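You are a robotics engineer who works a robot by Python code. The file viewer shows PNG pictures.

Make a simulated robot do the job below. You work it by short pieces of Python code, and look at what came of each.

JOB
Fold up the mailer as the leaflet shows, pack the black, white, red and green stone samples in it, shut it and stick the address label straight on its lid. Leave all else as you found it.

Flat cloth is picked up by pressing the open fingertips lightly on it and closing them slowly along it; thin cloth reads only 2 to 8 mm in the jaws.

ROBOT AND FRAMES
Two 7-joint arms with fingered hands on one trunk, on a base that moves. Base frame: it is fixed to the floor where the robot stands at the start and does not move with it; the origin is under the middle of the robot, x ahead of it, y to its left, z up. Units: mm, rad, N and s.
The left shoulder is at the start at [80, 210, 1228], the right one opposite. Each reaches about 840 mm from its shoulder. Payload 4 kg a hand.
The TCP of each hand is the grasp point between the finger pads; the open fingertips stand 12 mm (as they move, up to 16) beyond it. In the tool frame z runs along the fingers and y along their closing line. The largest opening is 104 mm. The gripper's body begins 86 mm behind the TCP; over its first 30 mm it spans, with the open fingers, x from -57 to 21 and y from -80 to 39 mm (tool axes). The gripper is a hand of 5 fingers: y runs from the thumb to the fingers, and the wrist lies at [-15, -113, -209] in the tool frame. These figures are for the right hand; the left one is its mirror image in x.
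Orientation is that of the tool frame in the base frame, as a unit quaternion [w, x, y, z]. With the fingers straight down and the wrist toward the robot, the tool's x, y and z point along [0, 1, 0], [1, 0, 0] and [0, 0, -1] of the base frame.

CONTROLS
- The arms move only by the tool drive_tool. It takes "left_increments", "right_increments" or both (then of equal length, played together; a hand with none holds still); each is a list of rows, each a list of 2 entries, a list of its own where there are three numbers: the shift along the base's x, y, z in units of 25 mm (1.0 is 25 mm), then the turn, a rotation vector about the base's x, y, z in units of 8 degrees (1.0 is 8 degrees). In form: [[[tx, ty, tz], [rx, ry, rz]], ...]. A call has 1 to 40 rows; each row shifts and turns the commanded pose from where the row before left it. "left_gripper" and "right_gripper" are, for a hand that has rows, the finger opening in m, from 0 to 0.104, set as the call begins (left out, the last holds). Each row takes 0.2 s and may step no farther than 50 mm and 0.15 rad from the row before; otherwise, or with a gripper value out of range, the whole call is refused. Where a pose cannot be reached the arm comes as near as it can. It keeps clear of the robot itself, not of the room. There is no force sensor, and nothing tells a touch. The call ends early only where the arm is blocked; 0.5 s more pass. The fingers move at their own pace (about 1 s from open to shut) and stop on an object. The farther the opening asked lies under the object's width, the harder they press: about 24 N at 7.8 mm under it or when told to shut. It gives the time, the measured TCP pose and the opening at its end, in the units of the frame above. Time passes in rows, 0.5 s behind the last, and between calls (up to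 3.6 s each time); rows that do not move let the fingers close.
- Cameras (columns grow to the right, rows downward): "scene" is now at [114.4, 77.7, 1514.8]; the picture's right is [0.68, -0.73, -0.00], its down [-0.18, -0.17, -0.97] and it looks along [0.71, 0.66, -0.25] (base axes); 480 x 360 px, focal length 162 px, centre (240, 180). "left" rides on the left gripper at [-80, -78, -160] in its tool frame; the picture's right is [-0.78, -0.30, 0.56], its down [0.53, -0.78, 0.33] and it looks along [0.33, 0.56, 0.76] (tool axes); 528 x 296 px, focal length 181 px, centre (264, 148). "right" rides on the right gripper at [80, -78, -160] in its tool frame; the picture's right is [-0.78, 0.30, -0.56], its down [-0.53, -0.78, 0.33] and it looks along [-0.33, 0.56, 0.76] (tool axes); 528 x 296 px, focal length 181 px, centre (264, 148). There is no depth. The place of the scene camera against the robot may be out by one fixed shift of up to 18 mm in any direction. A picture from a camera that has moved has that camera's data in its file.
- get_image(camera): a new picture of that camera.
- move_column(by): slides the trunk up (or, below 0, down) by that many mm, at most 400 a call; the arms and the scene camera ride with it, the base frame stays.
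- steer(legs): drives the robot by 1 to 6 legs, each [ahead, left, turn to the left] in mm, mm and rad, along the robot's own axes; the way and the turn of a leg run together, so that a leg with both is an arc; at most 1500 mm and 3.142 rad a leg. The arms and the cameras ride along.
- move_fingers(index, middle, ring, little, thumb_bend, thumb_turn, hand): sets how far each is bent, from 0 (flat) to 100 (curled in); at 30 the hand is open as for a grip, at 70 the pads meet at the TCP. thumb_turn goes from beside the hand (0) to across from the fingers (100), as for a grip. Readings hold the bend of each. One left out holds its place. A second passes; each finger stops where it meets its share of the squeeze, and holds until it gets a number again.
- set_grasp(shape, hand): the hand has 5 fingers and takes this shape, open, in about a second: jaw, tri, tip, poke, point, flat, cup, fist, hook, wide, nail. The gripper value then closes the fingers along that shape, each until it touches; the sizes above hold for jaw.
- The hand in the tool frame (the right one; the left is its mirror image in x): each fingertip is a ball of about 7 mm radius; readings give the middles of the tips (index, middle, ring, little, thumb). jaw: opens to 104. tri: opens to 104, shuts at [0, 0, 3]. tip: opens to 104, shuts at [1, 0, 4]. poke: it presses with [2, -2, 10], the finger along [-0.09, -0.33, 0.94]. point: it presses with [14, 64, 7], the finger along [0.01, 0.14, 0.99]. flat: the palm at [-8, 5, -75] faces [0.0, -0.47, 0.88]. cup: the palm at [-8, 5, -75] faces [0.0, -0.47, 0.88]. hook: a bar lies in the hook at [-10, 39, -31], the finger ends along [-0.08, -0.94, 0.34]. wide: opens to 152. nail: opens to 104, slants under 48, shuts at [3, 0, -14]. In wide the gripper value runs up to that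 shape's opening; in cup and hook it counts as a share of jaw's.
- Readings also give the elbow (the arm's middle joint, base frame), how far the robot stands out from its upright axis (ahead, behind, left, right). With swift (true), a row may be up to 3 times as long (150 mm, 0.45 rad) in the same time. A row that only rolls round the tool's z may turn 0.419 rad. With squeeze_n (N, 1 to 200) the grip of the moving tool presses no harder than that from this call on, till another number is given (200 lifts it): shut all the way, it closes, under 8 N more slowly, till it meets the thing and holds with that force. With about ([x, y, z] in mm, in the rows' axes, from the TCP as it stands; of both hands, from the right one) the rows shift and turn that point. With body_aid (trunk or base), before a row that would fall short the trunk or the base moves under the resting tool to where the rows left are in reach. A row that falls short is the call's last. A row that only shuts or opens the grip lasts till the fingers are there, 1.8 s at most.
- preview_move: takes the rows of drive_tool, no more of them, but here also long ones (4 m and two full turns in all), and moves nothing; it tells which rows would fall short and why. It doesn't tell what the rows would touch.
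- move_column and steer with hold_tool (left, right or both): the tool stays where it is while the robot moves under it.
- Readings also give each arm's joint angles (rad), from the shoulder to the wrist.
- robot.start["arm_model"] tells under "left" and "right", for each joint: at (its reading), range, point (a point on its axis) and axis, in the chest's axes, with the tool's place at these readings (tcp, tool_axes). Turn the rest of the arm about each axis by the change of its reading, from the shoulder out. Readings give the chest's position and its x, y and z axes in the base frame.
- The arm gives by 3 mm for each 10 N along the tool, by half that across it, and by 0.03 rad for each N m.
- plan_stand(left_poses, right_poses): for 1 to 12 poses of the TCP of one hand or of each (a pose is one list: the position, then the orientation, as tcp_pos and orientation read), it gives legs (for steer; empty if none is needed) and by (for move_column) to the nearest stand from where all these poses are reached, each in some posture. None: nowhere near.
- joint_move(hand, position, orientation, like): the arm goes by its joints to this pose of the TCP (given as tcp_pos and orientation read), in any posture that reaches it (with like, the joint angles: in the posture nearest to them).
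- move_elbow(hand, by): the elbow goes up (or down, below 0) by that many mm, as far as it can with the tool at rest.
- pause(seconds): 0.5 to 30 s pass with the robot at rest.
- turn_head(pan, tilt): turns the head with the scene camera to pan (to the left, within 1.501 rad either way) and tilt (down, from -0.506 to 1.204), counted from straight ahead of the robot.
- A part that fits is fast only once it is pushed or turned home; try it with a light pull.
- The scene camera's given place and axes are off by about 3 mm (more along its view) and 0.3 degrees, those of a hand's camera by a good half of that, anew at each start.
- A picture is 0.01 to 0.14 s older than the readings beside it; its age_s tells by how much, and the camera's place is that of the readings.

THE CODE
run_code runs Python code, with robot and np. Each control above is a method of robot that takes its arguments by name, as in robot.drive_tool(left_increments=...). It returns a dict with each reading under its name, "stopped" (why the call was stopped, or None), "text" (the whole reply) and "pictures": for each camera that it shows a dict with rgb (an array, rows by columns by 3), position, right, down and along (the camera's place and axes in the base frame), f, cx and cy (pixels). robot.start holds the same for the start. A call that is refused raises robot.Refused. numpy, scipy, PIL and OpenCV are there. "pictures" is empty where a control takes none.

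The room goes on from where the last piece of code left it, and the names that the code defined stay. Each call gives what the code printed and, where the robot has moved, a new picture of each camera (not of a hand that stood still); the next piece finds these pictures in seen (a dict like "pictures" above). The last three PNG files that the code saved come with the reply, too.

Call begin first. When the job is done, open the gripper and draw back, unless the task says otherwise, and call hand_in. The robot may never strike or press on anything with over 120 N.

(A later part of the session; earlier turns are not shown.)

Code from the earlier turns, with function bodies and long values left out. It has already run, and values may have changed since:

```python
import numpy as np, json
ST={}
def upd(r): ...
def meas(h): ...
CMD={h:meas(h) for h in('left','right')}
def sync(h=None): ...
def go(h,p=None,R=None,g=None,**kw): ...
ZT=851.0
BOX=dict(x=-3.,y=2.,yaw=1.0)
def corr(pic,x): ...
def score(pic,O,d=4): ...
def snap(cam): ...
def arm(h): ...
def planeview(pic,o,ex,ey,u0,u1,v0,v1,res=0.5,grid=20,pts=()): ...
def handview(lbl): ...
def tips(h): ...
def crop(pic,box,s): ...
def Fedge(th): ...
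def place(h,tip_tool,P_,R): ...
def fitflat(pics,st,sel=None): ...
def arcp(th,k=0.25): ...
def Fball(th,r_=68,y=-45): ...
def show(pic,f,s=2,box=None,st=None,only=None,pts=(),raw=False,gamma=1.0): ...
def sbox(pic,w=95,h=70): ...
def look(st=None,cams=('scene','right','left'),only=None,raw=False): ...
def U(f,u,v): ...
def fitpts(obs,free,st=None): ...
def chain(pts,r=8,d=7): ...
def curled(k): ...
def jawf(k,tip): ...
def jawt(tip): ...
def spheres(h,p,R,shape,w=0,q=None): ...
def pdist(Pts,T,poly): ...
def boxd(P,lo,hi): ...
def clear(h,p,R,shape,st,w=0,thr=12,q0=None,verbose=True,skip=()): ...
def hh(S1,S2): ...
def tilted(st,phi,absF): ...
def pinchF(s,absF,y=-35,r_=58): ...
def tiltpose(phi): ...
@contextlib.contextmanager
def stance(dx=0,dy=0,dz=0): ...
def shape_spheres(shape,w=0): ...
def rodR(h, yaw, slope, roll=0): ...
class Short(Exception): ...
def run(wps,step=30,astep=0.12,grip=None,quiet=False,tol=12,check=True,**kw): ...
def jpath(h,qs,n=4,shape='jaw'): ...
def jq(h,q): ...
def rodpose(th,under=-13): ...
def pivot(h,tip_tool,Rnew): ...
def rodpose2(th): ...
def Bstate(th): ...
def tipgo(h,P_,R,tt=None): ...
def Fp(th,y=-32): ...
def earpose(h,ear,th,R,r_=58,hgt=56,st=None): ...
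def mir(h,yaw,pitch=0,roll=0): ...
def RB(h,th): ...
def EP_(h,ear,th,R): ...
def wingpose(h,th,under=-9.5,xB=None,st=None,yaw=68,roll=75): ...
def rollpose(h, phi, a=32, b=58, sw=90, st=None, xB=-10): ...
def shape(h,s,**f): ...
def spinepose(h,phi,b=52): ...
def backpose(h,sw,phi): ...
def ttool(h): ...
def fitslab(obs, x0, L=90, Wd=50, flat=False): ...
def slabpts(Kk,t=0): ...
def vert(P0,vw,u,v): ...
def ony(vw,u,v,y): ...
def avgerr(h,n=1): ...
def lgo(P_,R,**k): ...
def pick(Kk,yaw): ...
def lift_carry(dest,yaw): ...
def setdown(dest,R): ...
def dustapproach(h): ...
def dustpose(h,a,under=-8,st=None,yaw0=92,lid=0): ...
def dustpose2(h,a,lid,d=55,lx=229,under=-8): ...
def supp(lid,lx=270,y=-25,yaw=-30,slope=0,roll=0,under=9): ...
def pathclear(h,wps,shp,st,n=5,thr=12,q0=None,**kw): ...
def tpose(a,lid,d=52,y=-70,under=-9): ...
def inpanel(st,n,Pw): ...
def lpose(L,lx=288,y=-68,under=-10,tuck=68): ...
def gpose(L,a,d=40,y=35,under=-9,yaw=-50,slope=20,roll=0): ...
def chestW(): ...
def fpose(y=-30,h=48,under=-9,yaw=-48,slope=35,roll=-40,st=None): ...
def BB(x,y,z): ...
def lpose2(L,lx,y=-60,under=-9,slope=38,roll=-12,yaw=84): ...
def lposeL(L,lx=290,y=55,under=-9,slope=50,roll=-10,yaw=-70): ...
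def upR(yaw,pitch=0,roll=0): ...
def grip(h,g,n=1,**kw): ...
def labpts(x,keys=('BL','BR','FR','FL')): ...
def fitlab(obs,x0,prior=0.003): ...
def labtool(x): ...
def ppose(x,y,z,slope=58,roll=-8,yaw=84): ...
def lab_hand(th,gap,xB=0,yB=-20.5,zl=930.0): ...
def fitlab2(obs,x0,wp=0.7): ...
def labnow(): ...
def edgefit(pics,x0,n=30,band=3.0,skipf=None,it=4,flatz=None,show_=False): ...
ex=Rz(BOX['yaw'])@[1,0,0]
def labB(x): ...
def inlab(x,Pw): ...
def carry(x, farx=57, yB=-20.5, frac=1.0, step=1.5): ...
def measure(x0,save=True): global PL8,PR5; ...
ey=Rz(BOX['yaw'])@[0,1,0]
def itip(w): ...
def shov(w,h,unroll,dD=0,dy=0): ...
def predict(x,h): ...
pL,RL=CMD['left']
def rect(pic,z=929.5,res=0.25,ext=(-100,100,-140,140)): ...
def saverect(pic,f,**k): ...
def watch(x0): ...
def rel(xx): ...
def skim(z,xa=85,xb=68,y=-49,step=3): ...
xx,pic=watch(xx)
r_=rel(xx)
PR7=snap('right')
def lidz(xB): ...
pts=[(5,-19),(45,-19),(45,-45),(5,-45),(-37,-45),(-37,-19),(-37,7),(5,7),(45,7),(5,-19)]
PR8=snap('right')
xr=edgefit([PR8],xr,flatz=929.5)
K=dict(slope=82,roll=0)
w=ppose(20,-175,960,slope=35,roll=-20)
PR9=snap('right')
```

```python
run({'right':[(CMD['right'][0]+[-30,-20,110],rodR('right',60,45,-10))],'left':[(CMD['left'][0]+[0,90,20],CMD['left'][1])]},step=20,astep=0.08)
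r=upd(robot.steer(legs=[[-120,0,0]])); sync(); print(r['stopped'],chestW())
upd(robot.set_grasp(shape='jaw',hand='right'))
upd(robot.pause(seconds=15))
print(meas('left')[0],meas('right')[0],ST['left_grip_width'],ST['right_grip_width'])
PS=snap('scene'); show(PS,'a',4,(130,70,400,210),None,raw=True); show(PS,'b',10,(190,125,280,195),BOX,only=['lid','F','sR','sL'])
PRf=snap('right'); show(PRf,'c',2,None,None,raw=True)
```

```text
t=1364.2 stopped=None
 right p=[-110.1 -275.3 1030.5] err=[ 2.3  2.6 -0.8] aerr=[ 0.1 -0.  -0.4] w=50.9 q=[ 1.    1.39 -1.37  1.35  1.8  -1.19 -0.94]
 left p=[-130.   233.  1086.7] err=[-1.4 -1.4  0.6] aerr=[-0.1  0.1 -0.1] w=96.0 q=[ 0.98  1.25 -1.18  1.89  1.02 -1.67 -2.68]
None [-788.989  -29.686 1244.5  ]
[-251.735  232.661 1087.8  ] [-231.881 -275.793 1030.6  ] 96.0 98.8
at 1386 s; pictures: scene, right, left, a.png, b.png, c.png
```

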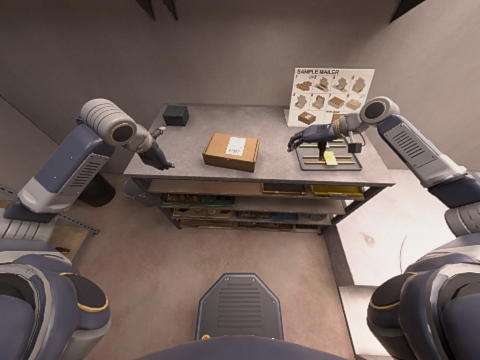

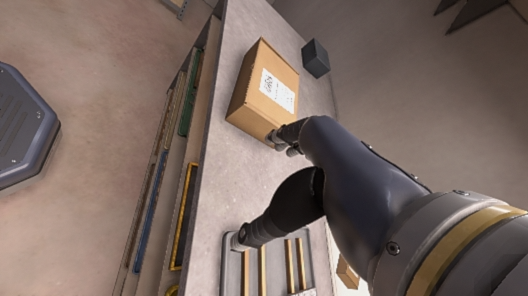

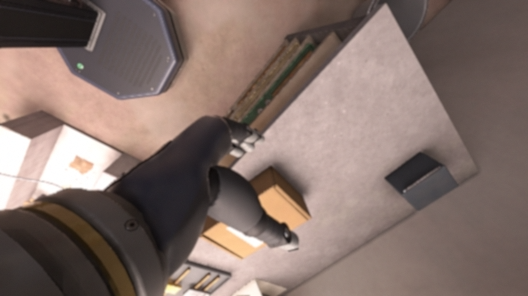

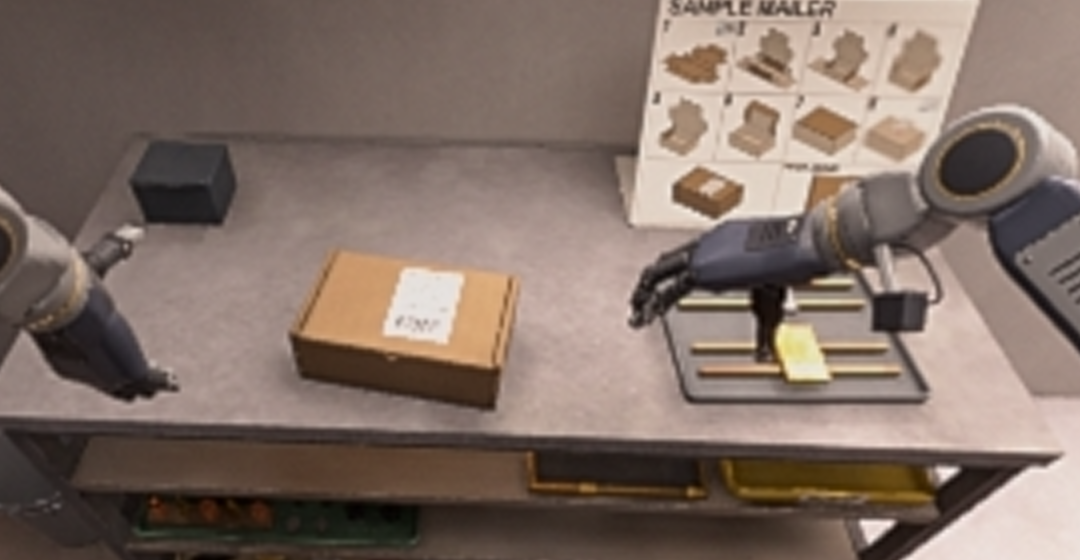

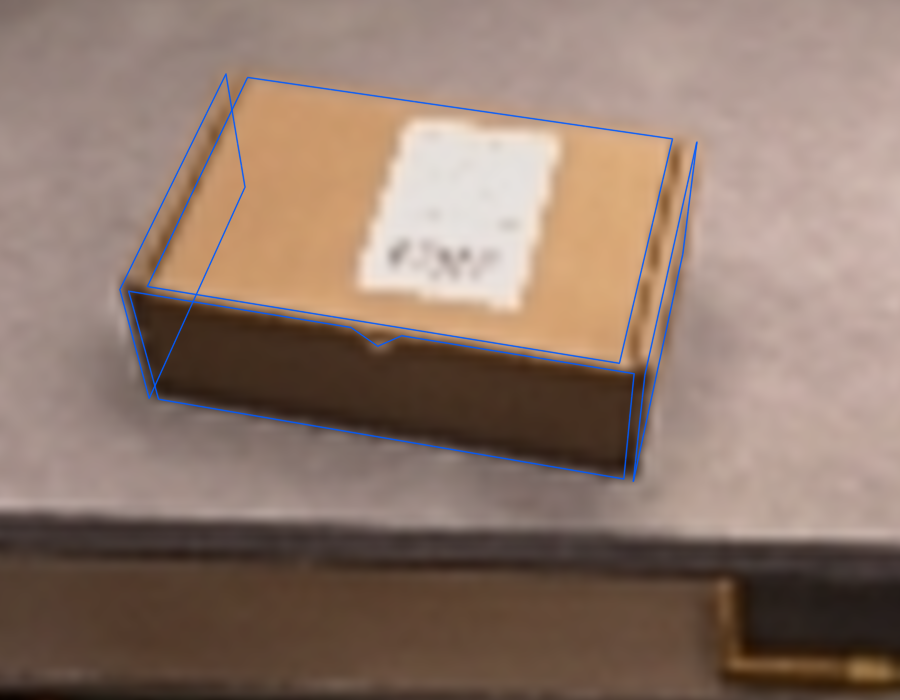

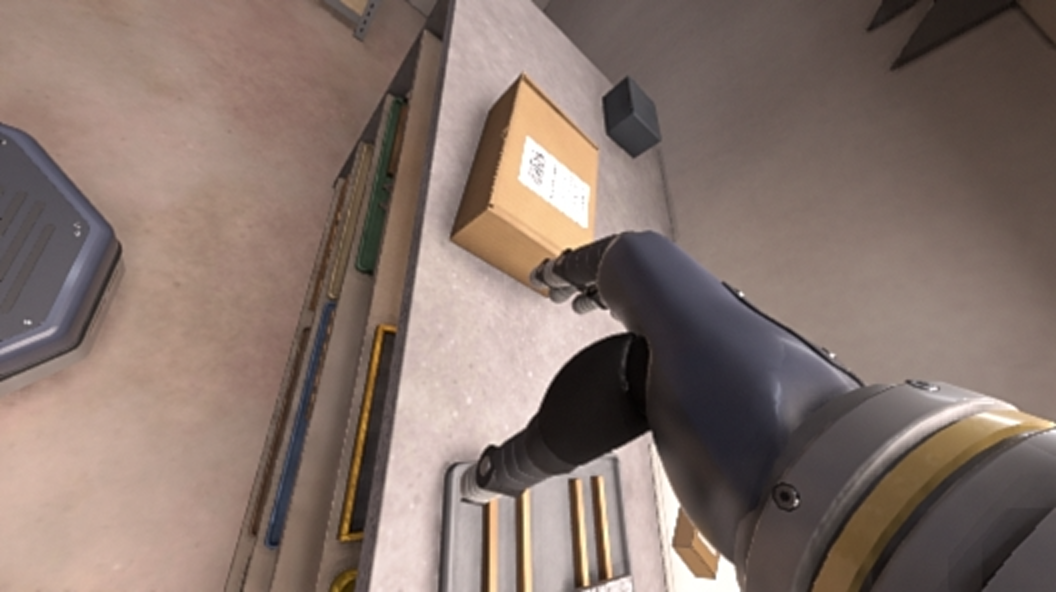

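Request:
hand_in()

```text
Handed in.
```

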